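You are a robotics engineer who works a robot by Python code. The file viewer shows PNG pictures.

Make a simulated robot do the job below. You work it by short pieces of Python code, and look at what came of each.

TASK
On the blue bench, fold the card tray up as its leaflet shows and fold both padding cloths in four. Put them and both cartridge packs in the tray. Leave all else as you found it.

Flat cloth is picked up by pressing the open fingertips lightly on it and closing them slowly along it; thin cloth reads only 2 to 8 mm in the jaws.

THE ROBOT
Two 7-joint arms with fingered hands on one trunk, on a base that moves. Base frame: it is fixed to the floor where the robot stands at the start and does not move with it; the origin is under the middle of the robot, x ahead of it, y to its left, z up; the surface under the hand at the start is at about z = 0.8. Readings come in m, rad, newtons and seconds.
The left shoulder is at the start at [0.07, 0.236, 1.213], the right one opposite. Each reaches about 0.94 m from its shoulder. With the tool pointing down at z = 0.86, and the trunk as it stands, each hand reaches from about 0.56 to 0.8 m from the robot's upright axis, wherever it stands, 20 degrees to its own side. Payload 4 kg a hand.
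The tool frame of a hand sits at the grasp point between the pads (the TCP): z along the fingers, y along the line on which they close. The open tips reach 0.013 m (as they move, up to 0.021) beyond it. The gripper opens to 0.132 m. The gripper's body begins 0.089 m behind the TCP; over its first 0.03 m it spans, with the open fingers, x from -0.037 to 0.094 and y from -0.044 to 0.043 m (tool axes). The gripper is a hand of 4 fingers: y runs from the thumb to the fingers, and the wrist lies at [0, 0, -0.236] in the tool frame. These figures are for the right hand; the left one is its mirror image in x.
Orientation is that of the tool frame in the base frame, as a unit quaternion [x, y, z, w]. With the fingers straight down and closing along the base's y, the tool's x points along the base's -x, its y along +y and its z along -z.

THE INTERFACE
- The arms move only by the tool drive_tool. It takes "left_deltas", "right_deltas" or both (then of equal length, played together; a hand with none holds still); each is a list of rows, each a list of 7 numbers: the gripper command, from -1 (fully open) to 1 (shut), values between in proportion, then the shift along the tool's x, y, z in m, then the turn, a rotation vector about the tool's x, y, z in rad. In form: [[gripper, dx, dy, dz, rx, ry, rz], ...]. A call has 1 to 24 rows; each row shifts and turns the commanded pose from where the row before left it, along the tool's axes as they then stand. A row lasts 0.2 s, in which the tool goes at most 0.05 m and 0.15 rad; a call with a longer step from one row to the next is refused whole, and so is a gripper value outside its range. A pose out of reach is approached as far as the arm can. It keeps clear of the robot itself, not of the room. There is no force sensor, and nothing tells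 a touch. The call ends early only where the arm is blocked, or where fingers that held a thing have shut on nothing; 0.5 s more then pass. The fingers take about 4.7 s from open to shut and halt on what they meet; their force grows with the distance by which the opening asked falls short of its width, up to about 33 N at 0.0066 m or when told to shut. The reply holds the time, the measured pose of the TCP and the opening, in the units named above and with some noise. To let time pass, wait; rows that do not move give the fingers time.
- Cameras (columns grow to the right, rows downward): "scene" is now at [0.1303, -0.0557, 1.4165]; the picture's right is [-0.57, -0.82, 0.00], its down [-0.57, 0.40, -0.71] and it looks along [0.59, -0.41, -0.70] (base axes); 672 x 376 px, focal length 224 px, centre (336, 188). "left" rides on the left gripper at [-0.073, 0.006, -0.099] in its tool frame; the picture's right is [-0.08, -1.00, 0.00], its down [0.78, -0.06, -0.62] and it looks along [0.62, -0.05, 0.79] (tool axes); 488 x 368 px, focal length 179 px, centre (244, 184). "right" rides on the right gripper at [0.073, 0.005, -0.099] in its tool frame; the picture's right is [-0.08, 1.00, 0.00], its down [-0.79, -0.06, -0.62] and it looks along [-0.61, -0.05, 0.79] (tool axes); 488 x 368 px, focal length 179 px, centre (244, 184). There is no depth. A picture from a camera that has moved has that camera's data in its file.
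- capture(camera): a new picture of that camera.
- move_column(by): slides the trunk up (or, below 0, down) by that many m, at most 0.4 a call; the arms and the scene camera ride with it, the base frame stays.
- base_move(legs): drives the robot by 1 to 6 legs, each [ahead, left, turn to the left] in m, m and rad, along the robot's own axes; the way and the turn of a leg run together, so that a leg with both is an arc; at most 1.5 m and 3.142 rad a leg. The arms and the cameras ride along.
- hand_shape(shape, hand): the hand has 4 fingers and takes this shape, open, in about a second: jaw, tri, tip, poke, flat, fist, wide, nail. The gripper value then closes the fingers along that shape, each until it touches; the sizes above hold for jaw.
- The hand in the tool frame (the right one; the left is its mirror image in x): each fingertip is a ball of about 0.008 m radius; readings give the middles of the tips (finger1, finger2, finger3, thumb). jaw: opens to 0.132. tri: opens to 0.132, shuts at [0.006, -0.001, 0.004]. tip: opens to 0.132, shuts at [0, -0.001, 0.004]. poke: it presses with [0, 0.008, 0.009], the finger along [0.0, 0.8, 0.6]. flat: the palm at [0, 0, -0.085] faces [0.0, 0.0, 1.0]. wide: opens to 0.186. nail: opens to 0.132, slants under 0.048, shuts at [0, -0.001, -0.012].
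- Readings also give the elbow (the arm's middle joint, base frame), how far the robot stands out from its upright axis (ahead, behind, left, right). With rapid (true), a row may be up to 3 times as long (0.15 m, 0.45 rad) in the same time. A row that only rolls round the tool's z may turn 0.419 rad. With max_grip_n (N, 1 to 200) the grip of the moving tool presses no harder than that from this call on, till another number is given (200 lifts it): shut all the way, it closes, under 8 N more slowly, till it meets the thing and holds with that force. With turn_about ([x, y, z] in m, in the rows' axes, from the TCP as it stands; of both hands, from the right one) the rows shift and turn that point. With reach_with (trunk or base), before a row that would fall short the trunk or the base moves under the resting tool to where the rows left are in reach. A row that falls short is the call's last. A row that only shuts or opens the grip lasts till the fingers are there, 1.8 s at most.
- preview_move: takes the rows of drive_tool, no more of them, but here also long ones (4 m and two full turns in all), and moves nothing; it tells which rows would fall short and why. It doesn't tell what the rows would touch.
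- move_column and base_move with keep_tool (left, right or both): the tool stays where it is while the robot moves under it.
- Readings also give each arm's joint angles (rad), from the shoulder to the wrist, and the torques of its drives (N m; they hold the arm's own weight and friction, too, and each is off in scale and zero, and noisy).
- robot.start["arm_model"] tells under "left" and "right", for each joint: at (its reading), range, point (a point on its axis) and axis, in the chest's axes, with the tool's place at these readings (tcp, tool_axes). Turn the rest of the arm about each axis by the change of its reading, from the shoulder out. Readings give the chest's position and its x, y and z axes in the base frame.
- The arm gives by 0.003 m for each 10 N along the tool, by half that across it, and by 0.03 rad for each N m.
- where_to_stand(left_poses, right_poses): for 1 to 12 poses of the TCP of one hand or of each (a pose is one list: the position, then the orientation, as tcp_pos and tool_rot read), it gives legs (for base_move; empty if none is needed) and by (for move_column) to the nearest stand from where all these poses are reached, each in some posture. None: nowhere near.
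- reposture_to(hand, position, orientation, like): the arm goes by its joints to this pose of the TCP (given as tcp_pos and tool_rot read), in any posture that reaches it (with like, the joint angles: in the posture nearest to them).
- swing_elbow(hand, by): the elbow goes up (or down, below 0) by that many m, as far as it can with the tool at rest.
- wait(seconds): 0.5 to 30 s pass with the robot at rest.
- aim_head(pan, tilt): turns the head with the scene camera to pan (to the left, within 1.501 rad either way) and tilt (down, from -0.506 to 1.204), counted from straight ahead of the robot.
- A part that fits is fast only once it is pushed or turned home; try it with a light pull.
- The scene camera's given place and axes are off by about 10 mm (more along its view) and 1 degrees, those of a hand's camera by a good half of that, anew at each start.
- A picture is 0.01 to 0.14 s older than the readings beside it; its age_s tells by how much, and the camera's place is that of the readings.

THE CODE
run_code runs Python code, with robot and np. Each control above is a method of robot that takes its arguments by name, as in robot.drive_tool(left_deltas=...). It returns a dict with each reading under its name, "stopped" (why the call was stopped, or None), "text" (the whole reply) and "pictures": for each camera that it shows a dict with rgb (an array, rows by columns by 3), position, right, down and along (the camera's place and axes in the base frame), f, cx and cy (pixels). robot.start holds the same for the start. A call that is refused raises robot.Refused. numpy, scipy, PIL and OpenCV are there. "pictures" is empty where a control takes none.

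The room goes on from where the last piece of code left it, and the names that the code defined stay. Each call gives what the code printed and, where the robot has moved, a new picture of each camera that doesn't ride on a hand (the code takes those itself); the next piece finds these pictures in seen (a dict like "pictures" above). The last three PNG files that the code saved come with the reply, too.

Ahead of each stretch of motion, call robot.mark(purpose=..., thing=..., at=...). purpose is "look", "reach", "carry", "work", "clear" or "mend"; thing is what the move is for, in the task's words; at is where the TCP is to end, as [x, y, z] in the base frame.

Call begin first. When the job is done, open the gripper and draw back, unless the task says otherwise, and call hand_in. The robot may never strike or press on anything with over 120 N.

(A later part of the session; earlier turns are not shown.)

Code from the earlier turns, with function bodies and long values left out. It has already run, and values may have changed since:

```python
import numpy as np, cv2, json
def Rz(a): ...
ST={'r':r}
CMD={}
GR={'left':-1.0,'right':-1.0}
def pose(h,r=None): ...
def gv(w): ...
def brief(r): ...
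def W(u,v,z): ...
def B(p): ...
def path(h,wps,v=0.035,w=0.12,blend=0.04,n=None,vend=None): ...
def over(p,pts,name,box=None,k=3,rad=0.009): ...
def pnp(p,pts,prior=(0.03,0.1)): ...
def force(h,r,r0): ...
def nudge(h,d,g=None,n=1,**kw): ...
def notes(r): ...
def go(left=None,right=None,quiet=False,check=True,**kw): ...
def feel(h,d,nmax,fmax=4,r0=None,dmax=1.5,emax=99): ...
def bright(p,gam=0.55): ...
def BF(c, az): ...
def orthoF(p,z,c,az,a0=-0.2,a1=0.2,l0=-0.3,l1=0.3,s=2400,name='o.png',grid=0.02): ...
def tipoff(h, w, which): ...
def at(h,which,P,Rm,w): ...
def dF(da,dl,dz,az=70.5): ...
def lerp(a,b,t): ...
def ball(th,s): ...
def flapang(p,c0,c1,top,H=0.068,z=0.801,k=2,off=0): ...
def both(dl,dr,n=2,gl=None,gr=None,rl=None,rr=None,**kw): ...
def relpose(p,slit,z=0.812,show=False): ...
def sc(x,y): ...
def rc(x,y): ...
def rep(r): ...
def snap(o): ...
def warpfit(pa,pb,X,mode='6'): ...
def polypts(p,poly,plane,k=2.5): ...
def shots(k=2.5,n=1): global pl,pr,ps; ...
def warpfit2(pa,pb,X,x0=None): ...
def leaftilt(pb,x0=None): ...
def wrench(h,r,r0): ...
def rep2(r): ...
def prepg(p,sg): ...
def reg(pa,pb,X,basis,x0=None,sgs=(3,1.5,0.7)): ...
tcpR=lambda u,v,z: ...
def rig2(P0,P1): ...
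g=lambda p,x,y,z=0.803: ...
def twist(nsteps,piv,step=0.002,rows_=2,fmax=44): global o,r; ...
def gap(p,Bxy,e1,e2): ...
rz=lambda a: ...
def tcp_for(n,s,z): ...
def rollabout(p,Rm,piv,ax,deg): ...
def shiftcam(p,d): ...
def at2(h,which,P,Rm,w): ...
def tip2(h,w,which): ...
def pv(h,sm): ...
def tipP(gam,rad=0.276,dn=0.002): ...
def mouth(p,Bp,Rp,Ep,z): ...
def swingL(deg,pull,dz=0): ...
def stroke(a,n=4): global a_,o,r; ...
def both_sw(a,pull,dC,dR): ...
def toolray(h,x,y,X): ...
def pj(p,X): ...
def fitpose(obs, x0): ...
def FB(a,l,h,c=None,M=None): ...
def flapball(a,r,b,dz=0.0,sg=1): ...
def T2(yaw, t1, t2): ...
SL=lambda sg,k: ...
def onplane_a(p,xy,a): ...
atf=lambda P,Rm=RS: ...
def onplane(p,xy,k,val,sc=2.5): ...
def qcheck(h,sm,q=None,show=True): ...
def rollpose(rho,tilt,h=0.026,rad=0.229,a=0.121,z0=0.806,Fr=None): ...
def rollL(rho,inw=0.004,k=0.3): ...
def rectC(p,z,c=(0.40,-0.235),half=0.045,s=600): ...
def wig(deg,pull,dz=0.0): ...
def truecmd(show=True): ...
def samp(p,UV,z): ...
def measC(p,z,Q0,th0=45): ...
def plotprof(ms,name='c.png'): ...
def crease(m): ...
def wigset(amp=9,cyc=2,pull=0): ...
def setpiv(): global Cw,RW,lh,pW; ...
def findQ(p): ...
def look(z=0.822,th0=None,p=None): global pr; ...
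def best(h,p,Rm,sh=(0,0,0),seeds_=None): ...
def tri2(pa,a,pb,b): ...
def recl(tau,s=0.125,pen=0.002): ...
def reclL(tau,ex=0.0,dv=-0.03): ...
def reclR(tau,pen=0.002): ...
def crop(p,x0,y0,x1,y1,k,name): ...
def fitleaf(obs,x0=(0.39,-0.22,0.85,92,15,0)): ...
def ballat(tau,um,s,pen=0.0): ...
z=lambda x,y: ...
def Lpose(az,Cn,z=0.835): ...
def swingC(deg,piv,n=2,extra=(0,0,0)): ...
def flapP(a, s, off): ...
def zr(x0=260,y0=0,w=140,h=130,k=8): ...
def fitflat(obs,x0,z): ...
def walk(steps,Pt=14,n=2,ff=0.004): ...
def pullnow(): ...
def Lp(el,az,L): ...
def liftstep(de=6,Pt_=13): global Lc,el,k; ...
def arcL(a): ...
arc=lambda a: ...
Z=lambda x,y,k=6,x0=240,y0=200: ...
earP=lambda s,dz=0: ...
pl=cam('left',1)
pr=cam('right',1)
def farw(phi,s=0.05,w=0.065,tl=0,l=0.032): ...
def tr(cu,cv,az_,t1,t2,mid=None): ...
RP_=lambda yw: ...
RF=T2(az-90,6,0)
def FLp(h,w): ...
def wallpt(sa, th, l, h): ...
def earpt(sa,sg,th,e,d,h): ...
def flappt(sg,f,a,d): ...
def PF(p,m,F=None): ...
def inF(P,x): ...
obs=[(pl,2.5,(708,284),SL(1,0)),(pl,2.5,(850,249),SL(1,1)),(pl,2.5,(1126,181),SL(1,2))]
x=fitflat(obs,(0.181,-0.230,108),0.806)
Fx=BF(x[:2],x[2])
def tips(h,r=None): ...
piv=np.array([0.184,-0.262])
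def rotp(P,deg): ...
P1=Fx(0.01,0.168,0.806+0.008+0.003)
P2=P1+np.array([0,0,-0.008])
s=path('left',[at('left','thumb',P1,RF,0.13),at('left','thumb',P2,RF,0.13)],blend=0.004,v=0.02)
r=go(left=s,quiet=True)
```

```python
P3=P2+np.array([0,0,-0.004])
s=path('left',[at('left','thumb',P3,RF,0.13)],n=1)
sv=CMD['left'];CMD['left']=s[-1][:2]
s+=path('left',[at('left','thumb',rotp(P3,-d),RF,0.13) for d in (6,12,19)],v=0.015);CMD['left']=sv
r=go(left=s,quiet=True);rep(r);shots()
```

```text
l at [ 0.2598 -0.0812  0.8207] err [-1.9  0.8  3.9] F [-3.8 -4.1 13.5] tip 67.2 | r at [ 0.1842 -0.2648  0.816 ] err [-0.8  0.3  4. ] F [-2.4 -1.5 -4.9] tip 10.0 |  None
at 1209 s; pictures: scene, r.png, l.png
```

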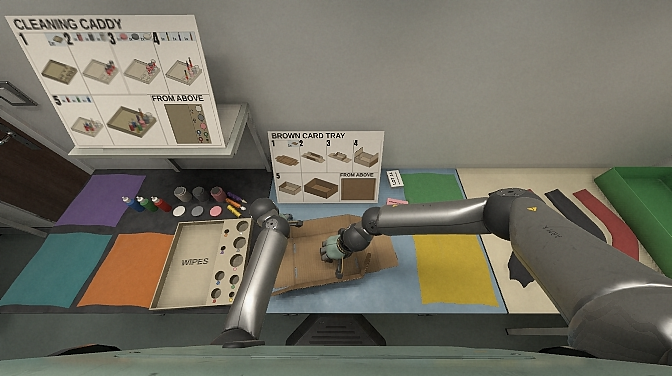

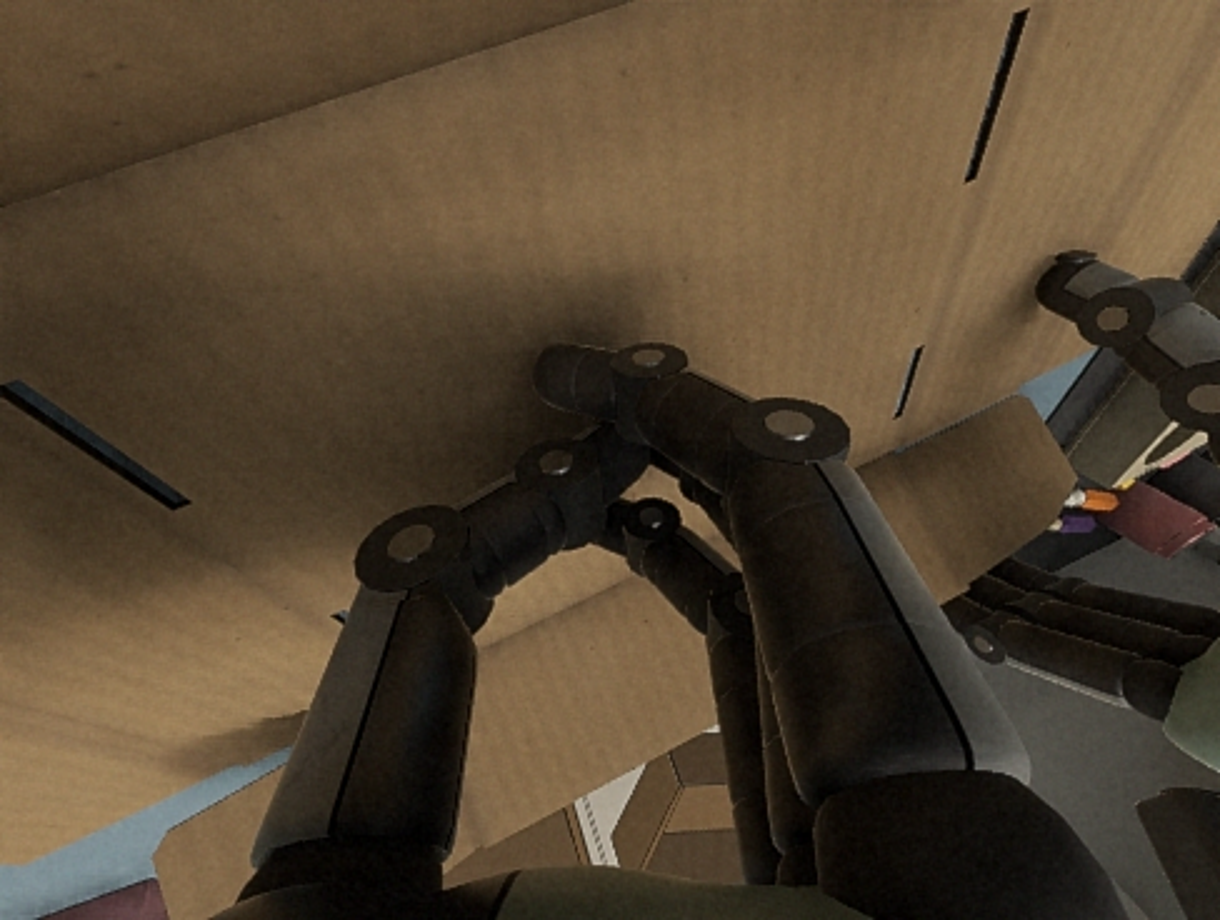

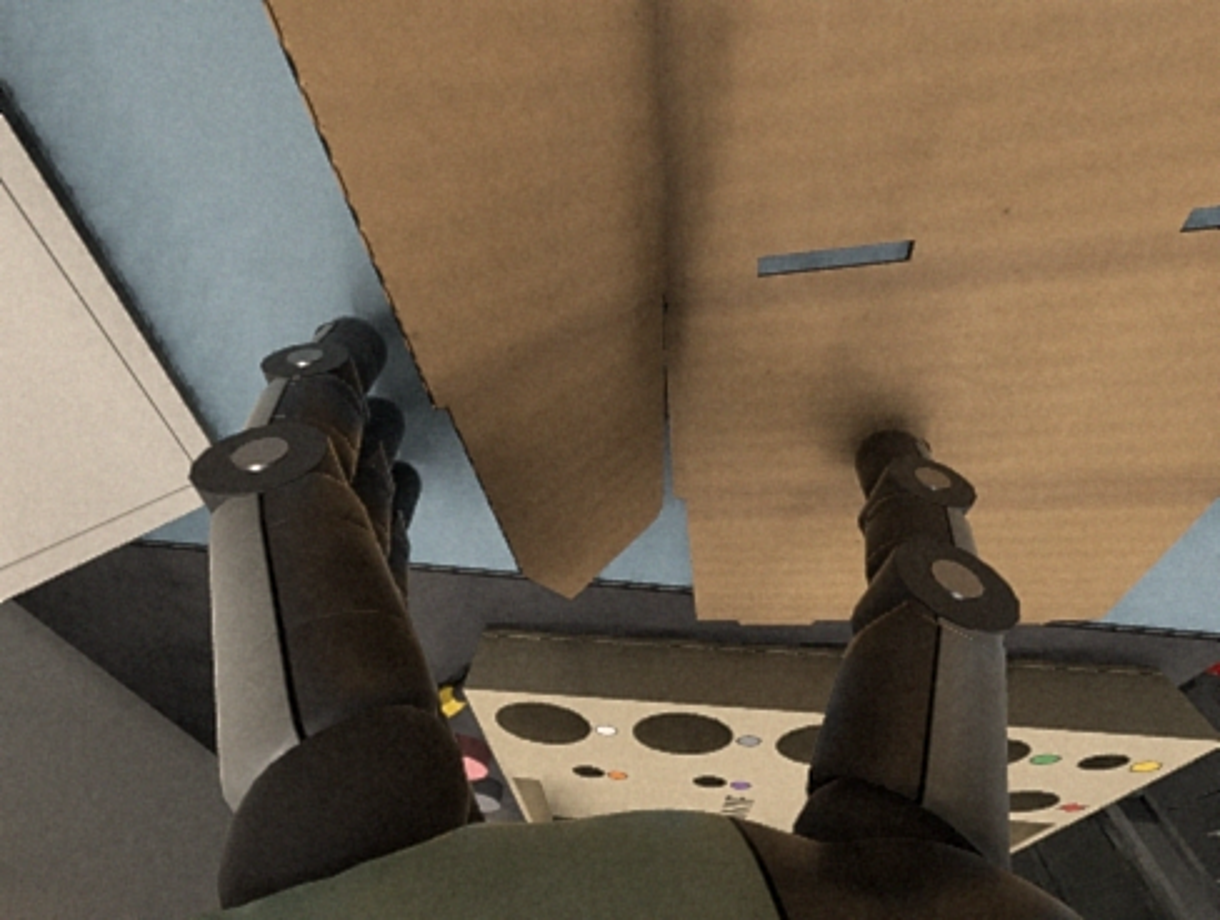

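```python
obs=[(pl,2.5,(758,267),SL(1,0)),(pl,2.5,(912,250),SL(1,1)),(pl,2.5,(1184,220),SL(1,2))]
x=fitflat(obs,(0.181,-0.230,98),0.806);Fx=BF(x[:2],x[2])
obs2=[(pr,2.5,(898,418),SL(1,0)),(pr,2.5,(920,347),SL(1,1)),(pr,2.5,(971,181),SL(1,2)),(pr,2.5,(1021,11),SL(1,3)),(pr,2.5,(181,506),SL(-1,2)),(pr,2.5,(8,384),SL(-1,3))]
x2=fitflat(obs2,(0.181,-0.230,98),0.806)
for h in ('left','right'): print(h,[inF(t,x).tolist() for t in tips(h)])
for th in (50,60,70): print(th,[PF(pl,earpt(1,1,th,e,0.075,0.05),Fx) for e in (-15,0,15)])
```

```text
flat [ 0.1912 -0.2458 99.0758] rms 0.85
flat [ 0.1823 -0.2492 96.1936] rms 1.91
left [[0.1615, 0.1154, 0.0152], [0.1663, 0.1369, 0.0153], [0.1703, 0.1604, 0.0147], [0.02, 0.166, 0.006]]
right [[-0.0342, -0.0205, 0.0068], [-0.0072, -0.004, 0.0063], [0.012, -0.0286, 0.0088], [-0.0095, -0.0155, 0.0122]]
50 [array([504., 559.]), array([543., 598.]), array([586., 633.])]
60 [array([513., 580.]), array([564., 613.]), array([620., 642.])]
70 [array([529., 599.]), array([590., 626.]), array([657., 644.])]
at 1209 s; pictures: none, as the robot has not moved
```

```python
xm=(x+x2)/2;Fx=BF(xm[:2],xm[2])
R2=T2(xm[2],0.7,0)
Pc=Fx(0,-0.015,0.8175)
robot.mark(purpose='reach',thing='card tray: hold the base down',at=list(Pc))
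up=np.array([0,0,1.])
wps=[(CMD['right'][0]+0.012*up,CMD['right'][1],gv(0.01)),(Pc+0.008*up,R2,gv(0.11)),(Pc-0.005*up,R2,gv(0.11))]
s=path('right',wps,v=0.02,blend=0.004);print(len(s),pv('right',s))
r=go(right=s,quiet=True);rep(r)
print([inF(t,xm).tolist() for t in tips('right')]);shots()
```

```text
23 every row is in reach
l at [ 0.2605 -0.081   0.8212] err [-1.2  1.   4.4] F [-3.1 -3.9 14.7] tip 67.2 | r at [ 0.1888 -0.2622  0.8155] err [0.  0.1 3. ] F [ -0.9  -0.6 -20.5] tip 62.6 |  None
[[-0.0227, 0.0478, 0.0049], [0.0001, 0.0473, 0.0054], [0.0224, 0.0484, 0.0043], [-0.0, -0.0804, 0.005]]
at 1215 s; pictures: scene, r.png, l.png
```

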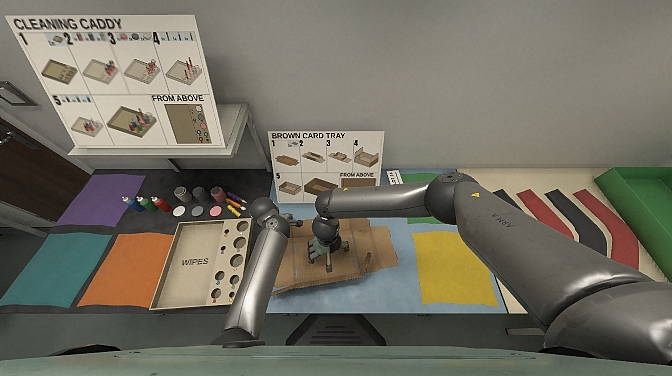

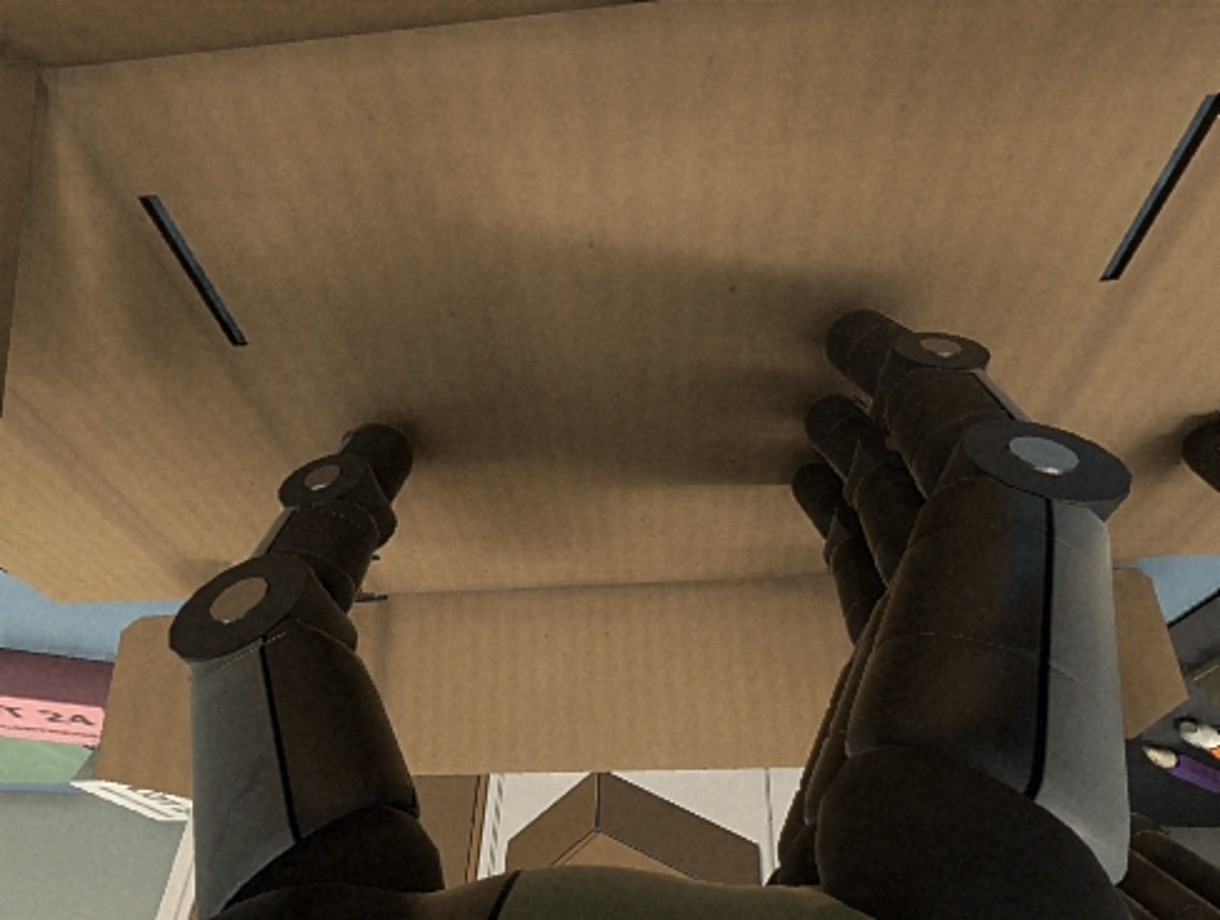

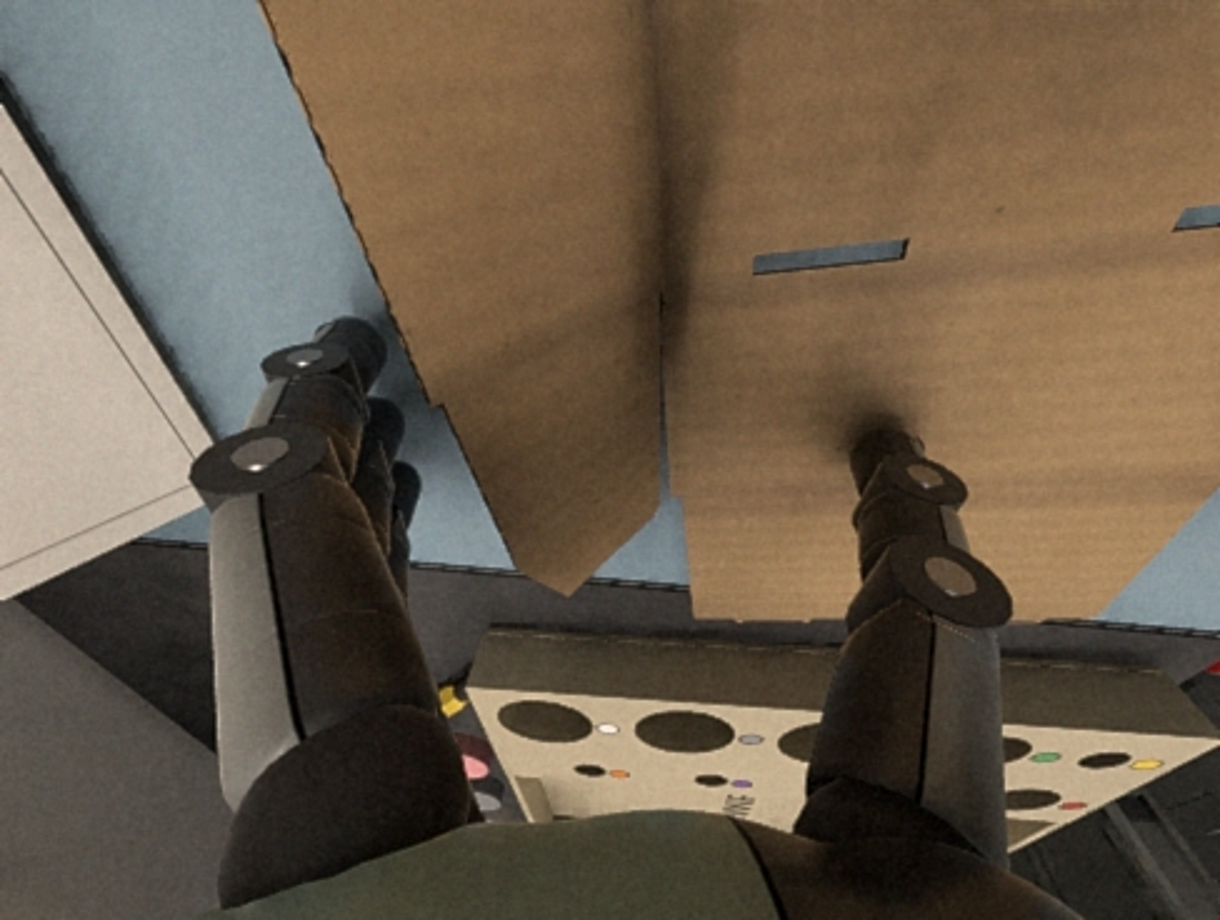

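```python
robot.mark(purpose='work',thing='card tray: far-left ear',at=list(W(0.21,-0.1,0.825)))
piv=B(Pc)[:2]
xn=np.r_[B(rotp(W(xm[0],xm[1],0.8),89-xm[2]))[:2],89.0];F_=BF(xn[:2],xn[2]);az=89.0
R2n=T2(89,0.7,0)
sR=path('right',[(Pc-0.008*up,R2,gv(0.11))],n=2)
sv=CMD['right'];CMD['right']=sR[-1][:2];sR+=path('right',[(Pc-0.008*up,R2n,gv(0.11))],n=5);CMD['right']=sv
ZC=0.8045+0.008
def TH(a,l,h,w,Rm=None): return at('left','thumb',F_(a,l,ZC+h),RF if Rm is None else Rm,w)
p,Rm=CMD['left']
sL=path('left',[(p+0.009*up,Rm,GR['left'])],n=2)
sv=CMD['left'];CMD['left']=sL[-1][:2];sL+=path('left',[TH(0.0,0.174,0.002,0.13)],n=5)
CMD['left']=sL[-1][:2];sL+=path('left',[TH(-0.005,0.174,0.002,0.06)],n=10);CMD['left']=sv
r=go(left=sL,right=sR,quiet=True);rep(r);shots()
```

```text
l at [ 0.2257 -0.0741  0.823 ] err [-0.1  0.7  0.4] F [ 3.6 -3.3  4.7] tip 37.5 | r at [ 0.1892 -0.2618  0.813 ] err [0.5 0.6 3.5] F [ -0.8   0.1 -20.2] tip 61.8 |  None
at 1219 s; pictures: scene, r.png, l.png
```

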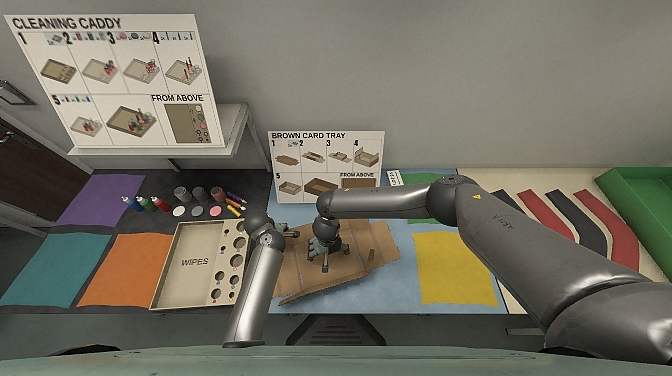

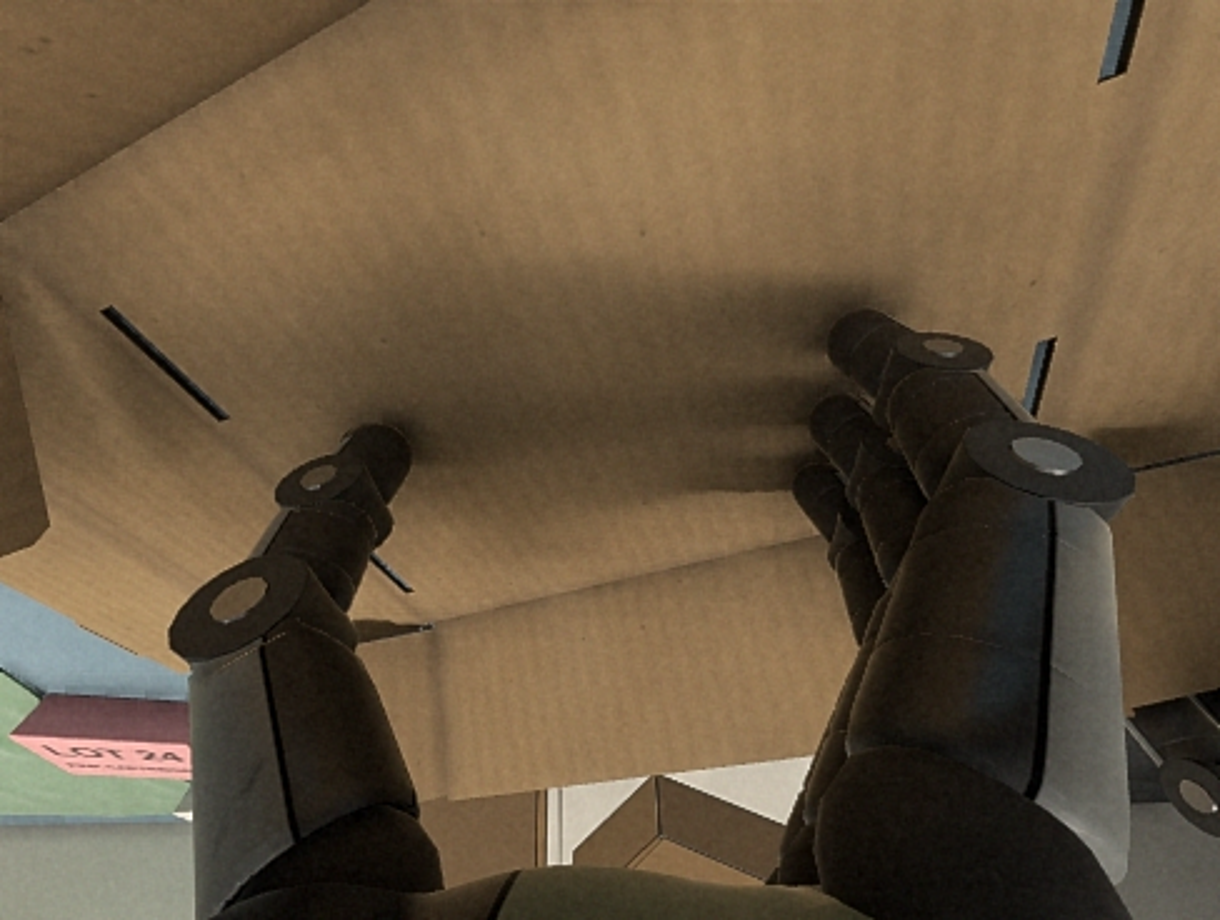

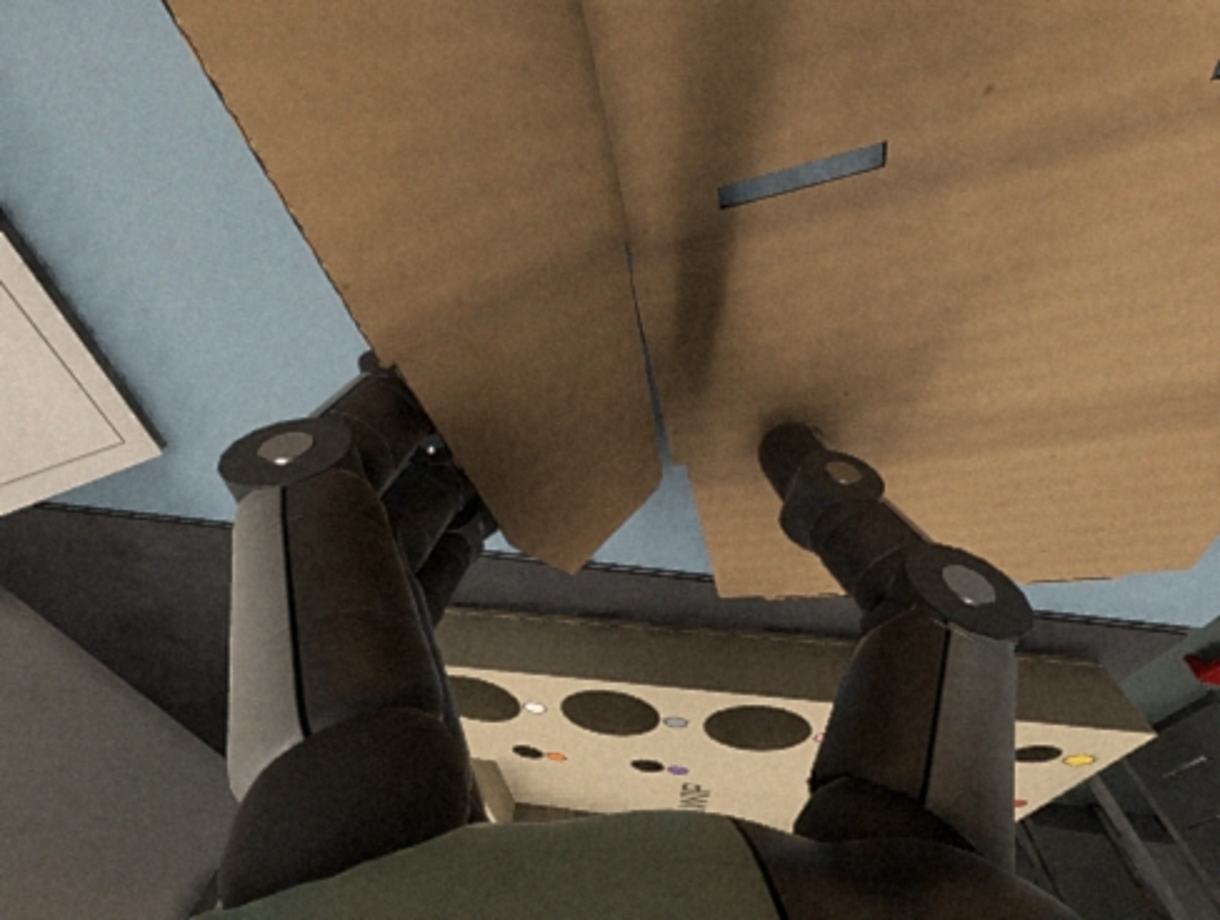

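```python
obs2=[(pr,2.5,(1046,340),SL(1,1)),(pr,2.5,(1111,79),SL(1,2)),(pr,2.5,(224,418),SL(-1,2)),(pr,2.5,(108,309),SL(-1,3)),(pr,2.5,(408,591),SL(-1,0))]
fitpose(obs2,(0.18,-0.25,0.803,105,0,0))
for z in (0.806,0.803,0.800,0.797): x2=fitflat(obs2,(0.181,-0.230,98),z)
obs=[(pl,2.5,(720,198),SL(1,0)),(pl,2.5,(885,154),SL(1,1)),(pl,2.5,(1215,70),SL(1,2))]
for z in (0.806,0.803,0.800): x=fitflat(obs,(0.181,-0.230,98),z)
brief(ST['r']);print(np.round(ST['r']['right_fingertips'],4), np.round([B(t) for t in tips('right')],4))
```

```text
[  0.1745  -0.262    0.8022 104.5596  -0.8353   2.0335] rms 1.1
flat [  0.1752  -0.2592 104.1961] rms 4.96
flat [  0.1747  -0.2586 104.0297] rms 2.34
flat [  0.1742  -0.258  103.8946] rms 2.01
flat [  0.1738  -0.2575 103.7856] rms 4.3
flat [  0.1827  -0.256  105.6779] rms 1.2
flat [  0.1823  -0.2559 106.2173] rms 1.8
flat [  0.1819  -0.2559 106.7396] rms 2.9
t 1218.8 stopped None
left [0.4412 0.0979 0.823 ] err mm [-0.   0.7  0.4] rot [-0.004 -0.     0.003] w 0.0671 q [-0.13 -0.13 -0.08  1.65  0.74 -1.37 -0.71] tau [4.07, -1.54, -1.85, 9.52, -0.23, -0.02, -0.04]
right [ 0.3747 -0.0814  0.813 ] err mm [0.6 0.5 3.5] rot [0.007 0.008 0.008] w 0.1095 q [ 0.98  0.08 -1.87  1.29 -1.05 -0.46  1.18] tau [15.97, -3.72, 5.99, 2.22, -0.33, 0.03, -0.06]
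[[ 0.0231  0.0633  0.0042]
 [ 0.0002  0.0627  0.0054]
 [-0.0226  0.0629  0.0042]
 [-0.0001 -0.0648  0.0027]] [[ 0.1666 -0.1982  0.8101]
 [ 0.1895 -0.199   0.8087]
 [ 0.2123 -0.199   0.8097]
 [ 0.1887 -0.3265  0.8092]]
at 1219 s; pictures: none, as the robot has not moved
```

```python
r=nudge('right',(0,0,-0.007),n=2);rep(r);brief(r);print(np.round(r['right_fingertips'],4))
```

```text
l at [ 0.2264 -0.0737  0.8239] err [0.5 1.  1.3] F [ 5.8 -3.4  4.3] tip 13.8 | r at [ 0.1895 -0.2607  0.8125] err [ 0.8  1.6 10. ] F [-3.8 -1.5 -1.8] tip 62.7 |  None
t 1220.1 stopped None
left [0.4419 0.0981 0.8239] err mm [0.7 0.9 1.3] rot [-0.004 -0.     0.005] w 0.0291 q [-0.12 -0.13 -0.08  1.64  0.74 -1.37 -0.71] tau [3.24, -1.09, -2.07, 8.7, 0.02, -0.47, -0.04]
right [ 0.3752 -0.0804  0.8125] err mm [ 1.1  1.5 10. ] rot [0.012 0.004 0.008] w 0.1092 q [ 0.98  0.08 -1.87  1.28 -1.04 -0.45  1.17] tau [12.28, -0.22, 2.66, 0.08, 0.54, -0.41, -0.13]
[[ 0.0233  0.062   0.0051]
 [ 0.      0.0619  0.0057]
 [-0.0226  0.0629  0.0042]
 [ 0.0005 -0.0657  0.003 ]]
at 1220 s; pictures: scene
```

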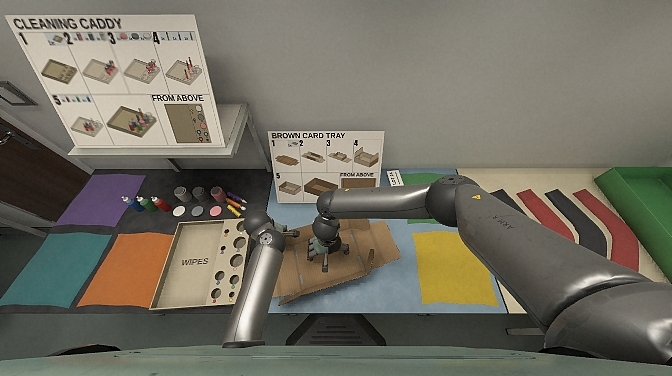

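```python
shots();print(GR,np.round(ST['r']['left_fingertips'],4));print(ST['r']['text'][:1500])
```

```text
{'left': 0.09090909090909094, 'right': -0.6666666666666665} [[-0.023   0.0201  0.0043]
 [ 0.      0.0168  0.0035]
 [ 0.0224  0.0173  0.0025]
 [-0.0004 -0.0182  0.0001]]
time: 1220.1
left_tcp_pos: [0.4419, 0.0981, 0.8239]
left_tool_rot: [0.772, 0.634, 0.032, 0.042]
left_gripper_width: 0.0291
left_shape: jaw
left_fingertips: [[-0.023, 0.0201, 0.0043], [0.0, 0.0168, 0.0035], [0.0224, 0.0173, 0.0025], [-0.0004, -0.0182, 0.0001]]
left_joint angles: [-0.122, -0.127, -0.079, 1.644, 0.742, -1.37, -0.714]
left_joint torques: [3.24, -1.09, -2.07, 8.7, 0.02, -0.47, -0.04]
left_elbow: [0.0781, 0.1338, 1.111]
right_tcp_pos: [0.3752, -0.0804, 0.8125]
right_tool_rot: [0.086, 0.996, 0.012, -0.002]
right_gripper_width: 0.1092
right_shape: jaw
right_fingertips: [[0.0233, 0.062, 0.0051], [0.0, 0.0619, 0.0057], [-0.0226, 0.0629, 0.0042], [0.0005, -0.0657, 0.003]]
right_joint angles: [0.979, 0.082, -1.866, 1.283, -1.044, -0.454, 1.168]
right_joint torques: [12.28, -0.22, 2.66, 0.08, 0.54, -0.41, -0.13]
right_elbow: [0.2999, -0.331, 1.2548]
right joints allow a turn about the tool's z of: [4.189, -4.538]
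trunk travel left (down, up): [-0.937, 0.003]
robot x, y, heading: [-0.0128, -0.0435, -0.167]
stands out: [0.49, 0.29, 0.3, 0.3]
chest position: [-0.0091, -0.0427, 1.4566]
chest axes: [[0.9866, -0.1633, -0.0014], [0.1633, 0.9866, 0.0], [0.0014, -0.0003, 1.0]]
head pan, tilt: [-0.002, 0.998]
at 1221 s; pictures: r.png, l.png
```

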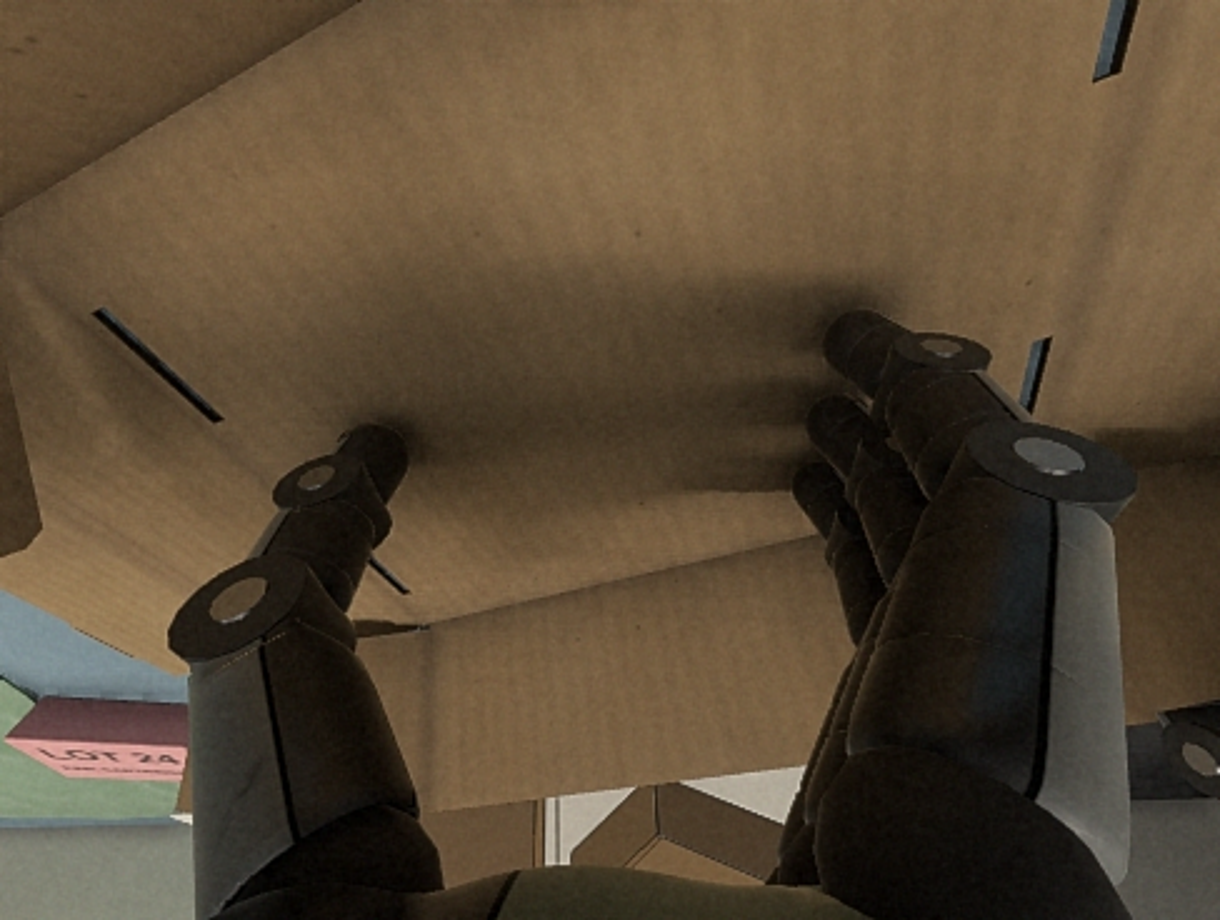

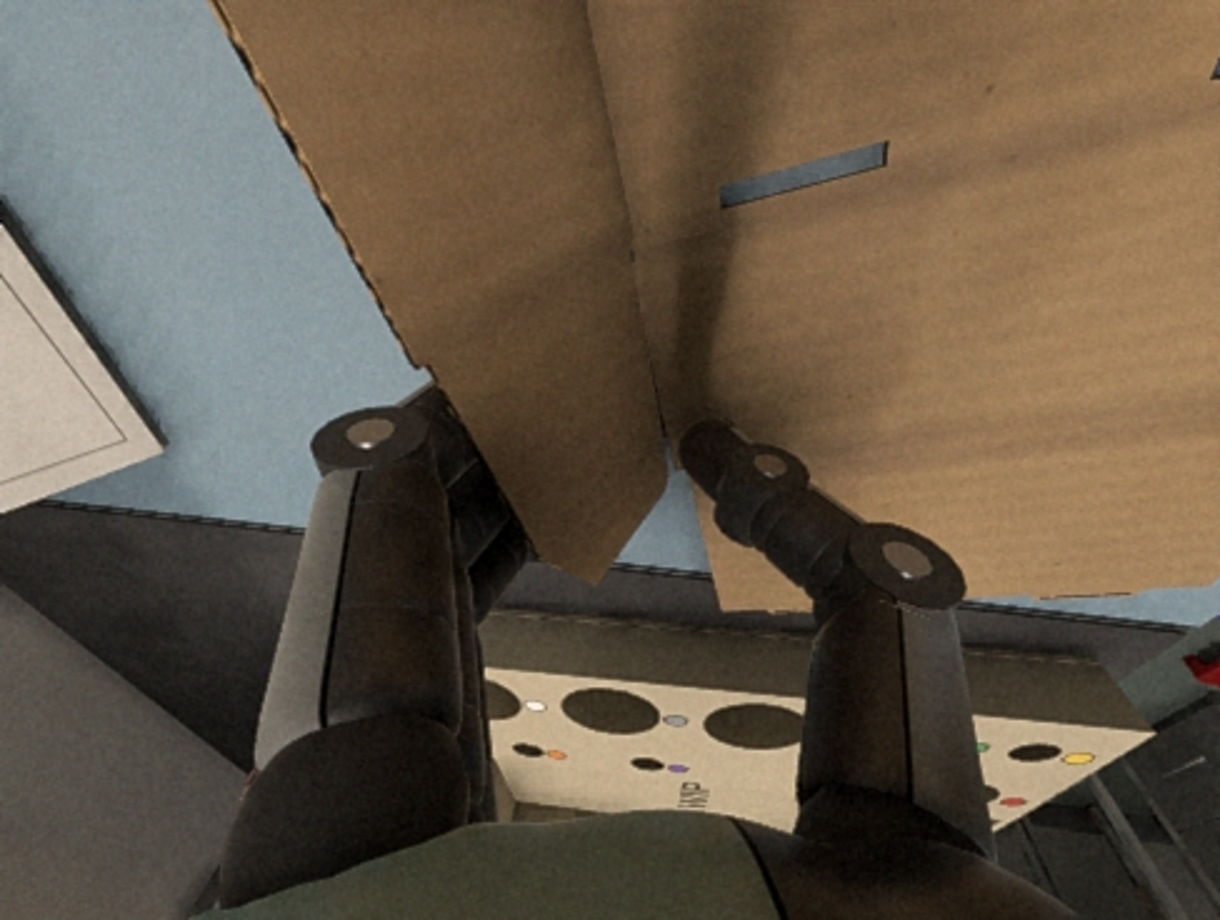

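```python
xm=np.array([0.178,-0.257,105.0]);piv=B(CMD['right'][0])[:2]
xn=np.r_[B(rotp(W(xm[0],xm[1],0.8),89-xm[2]))[:2],89.0];F_=BF(xn[:2],xn[2]);print(xn)
robot.mark(purpose='mend',thing='card tray: square the blank, press the left flap flat',at=list(TH(0.005,0.174,-0.005,0.125)[0]))
p,Rm=CMD['right']
sR=path('right',[(p-0.002*up,T2(73,0.7,0),GR['right'])],n=14)
GR['left']=gv(0.03)
sL=path('left',[TH(0.005,0.174,0.005,0.125)],n=17)
sv=CMD['left'],GR['left'];CMD['left']=sL[-1][:2];GR['left']=sL[-1][2];sL+=path('left',[TH(0.005,0.174,-0.006,0.125)],n=3);CMD['left'],GR['left']=sv
r=go(left=sL,right=sR,quiet=True);rep(r);shots();print(np.round([B(t) for t in tips('left')],4))
```

```text
[ 0.1799 -0.2543 89.    ]
l at [ 0.2608 -0.0832  0.8235] err [ 1.7 -0.1  5.5] F [ 2.6 -2.9 11.2] tip 65.0 | r at [ 0.1908 -0.2599  0.8128] err [ 2.1  2.5 12.3] F [-2.8 -2.3  4.9] tip 61.3 |  None
[[ 0.3311 -0.1087  0.8253]
 [ 0.3313 -0.0857  0.826 ]
 [ 0.3318 -0.0632  0.8256]
 [ 0.1878 -0.0802  0.8141]]
at 1226 s; pictures: scene, r.png, l.png
```

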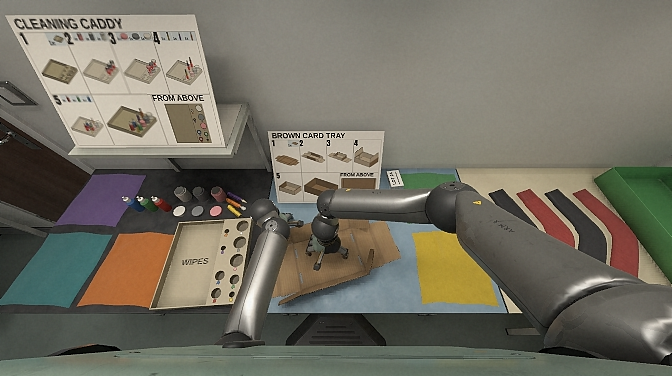

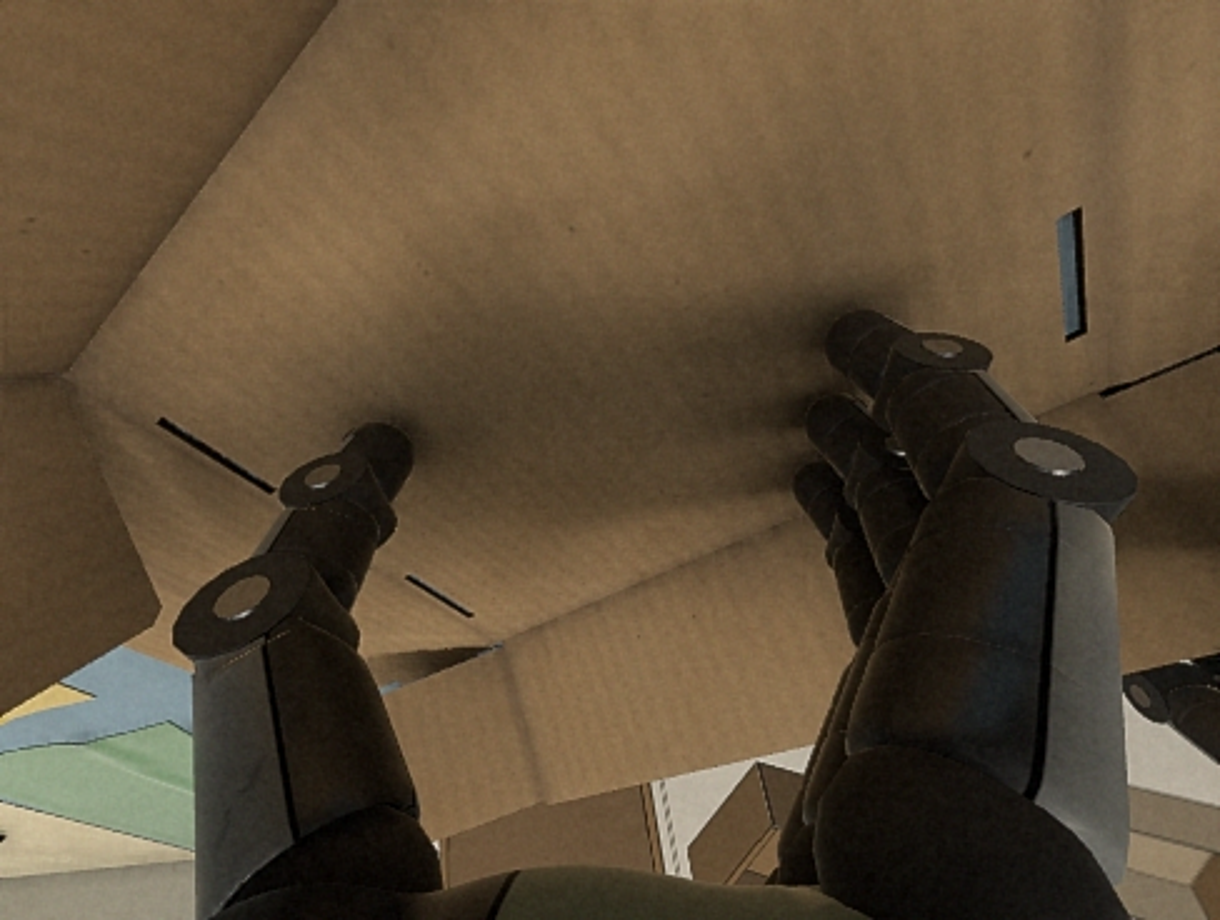

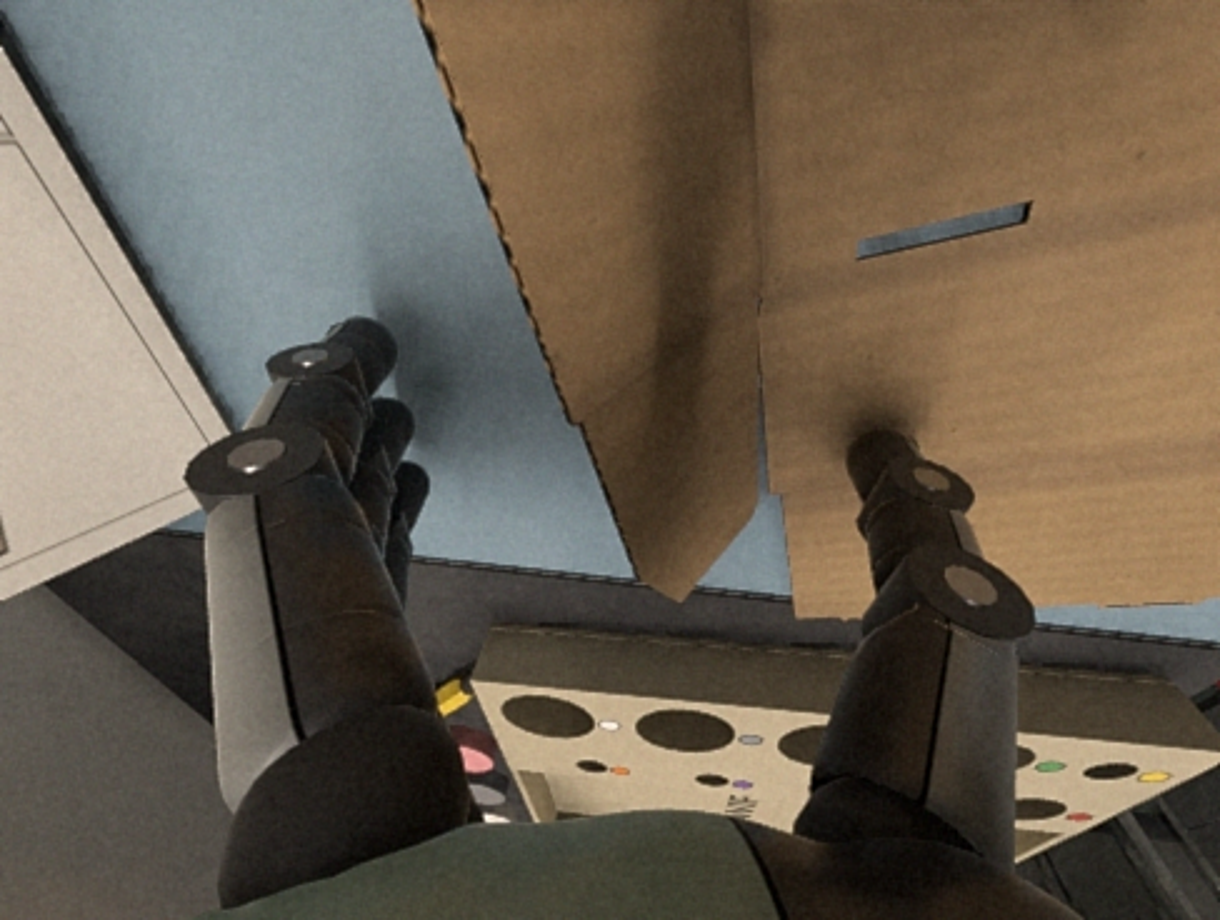

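```python
obs=[(pl,2.5,(857,250),SL(1,0)),(pl,2.5,(1031,211),SL(1,1))]
obs2=[(pr,2.5,(1074,338),SL(1,0)),(pr,2.5,(1070,211),SL(1,1)),(pr,2.5,(160,421),SL(-1,3)),(pr,2.5,(470,614),SL(-1,0)),(pr,2.5,(408,577),SL(-1,1))]
for z in (0.806,0.804): x=fitflat(obs,(0.181,-0.230,98),z)
x2=fitflat(obs2,(0.181,-0.230,98),0.8015)
x=fitflat(obs,(0.181,-0.230,98),0.806);Fx=BF(x[:2],x[2])
print([inF(t,x).tolist() for t in tips('left')])
for th in (60,70,80): print(th,PF(pl,wallpt(1,th,0.109,0.066),Fx),[PF(pl,earpt(1,1,th,e,0.075,0.05),Fx) for e in (-15,0,15)])
for yaw in (-2,6,15):
  for t2 in (0,-8):
    Rm=T2(yaw,6,t2)
    print(yaw,t2,pv('left',path('left',[at('left','thumb',Fx(-0.005,0.172,0.8135),Rm,0.132),at('left','thumb',Fx(-0.005,0.172,0.81),Rm,0.04)])))
```

```text
flat [  0.1835  -0.2558 105.1064] rms 0.93
flat [  0.1832  -0.2556 105.4855] rms 0.53
flat [  0.1763  -0.2578 103.6031] rms 0.85
flat [  0.1835  -0.2558 105.1064] rms 0.93
[[0.1808, 0.1035, 0.0193], [0.187, 0.1257, 0.02], [0.1934, 0.1472, 0.0196], [0.0499, 0.1684, 0.0081]]
60 [549. 421.] [array([615., 584.]), array([672., 615.]), array([737., 641.])]
70 [607. 428.] [array([634., 602.]), array([701., 626.]), array([777., 642.])]
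80 [682. 429.] [array([660., 618.]), array([734., 633.]), array([817., 637.])]
-2 0 every row is in reach
-2 -8 every row is in reach
6 0 every row is in reach
6 -8 every row is in reach
15 0 every row is in reach
15 -8 every row is in reach
at 1226 s; pictures: scene
```

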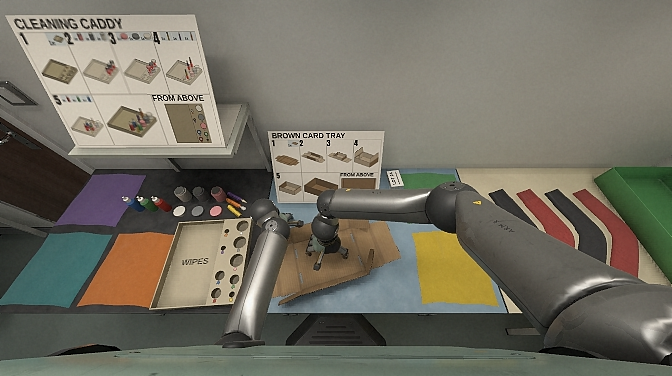

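```python
F_=Fx;az=x[2];RF=T2(az-90,6,0)
def chain(h,*segs):
    sv=CMD[h],GR[h];out=[]
    for wps,kw in segs:
        out+=path(h,wps,**kw);CMD[h]=out[-1][:2];GR[h]=out[-1][2]
    CMD[h],GR[h]=sv;return out
robot.mark(purpose='work',thing='card tray: far-left ear',at=list(TH(-0.005,0.172,-0.006,0.06)[0]))
p,Rm=CMD['left']
s=chain('left',([(p+0.008*up,Rm,GR['left']),TH(-0.005,0.172,0.003,0.125),TH(-0.005,0.172,-0.006,0.12)],dict(v=0.02,blend=0.004)),([TH(-0.005,0.172,-0.006,0.066)],dict(n=10)))
r=go(left=s,quiet=True);rep(r);shots();print([inF(t,x).tolist() for t in tips('left')])
```

```text
l at [ 0.1788 -0.0789  0.8218] err [4.6 1.2 6.9] F [ 9.5 -2.4 17.8] tip 36.5 | r at [ 0.191  -0.2598  0.8125] err [ 2.3  2.5 12. ] F [-2.9 -1.6  3.4] tip 62.7 |  None
[[0.0836, 0.1491, 0.0147], [0.0818, 0.1719, 0.0146], [0.0821, 0.1948, 0.0147], [-0.0031, 0.1719, 0.0089]]
at 1230 s; pictures: scene, r.png, l.png
```

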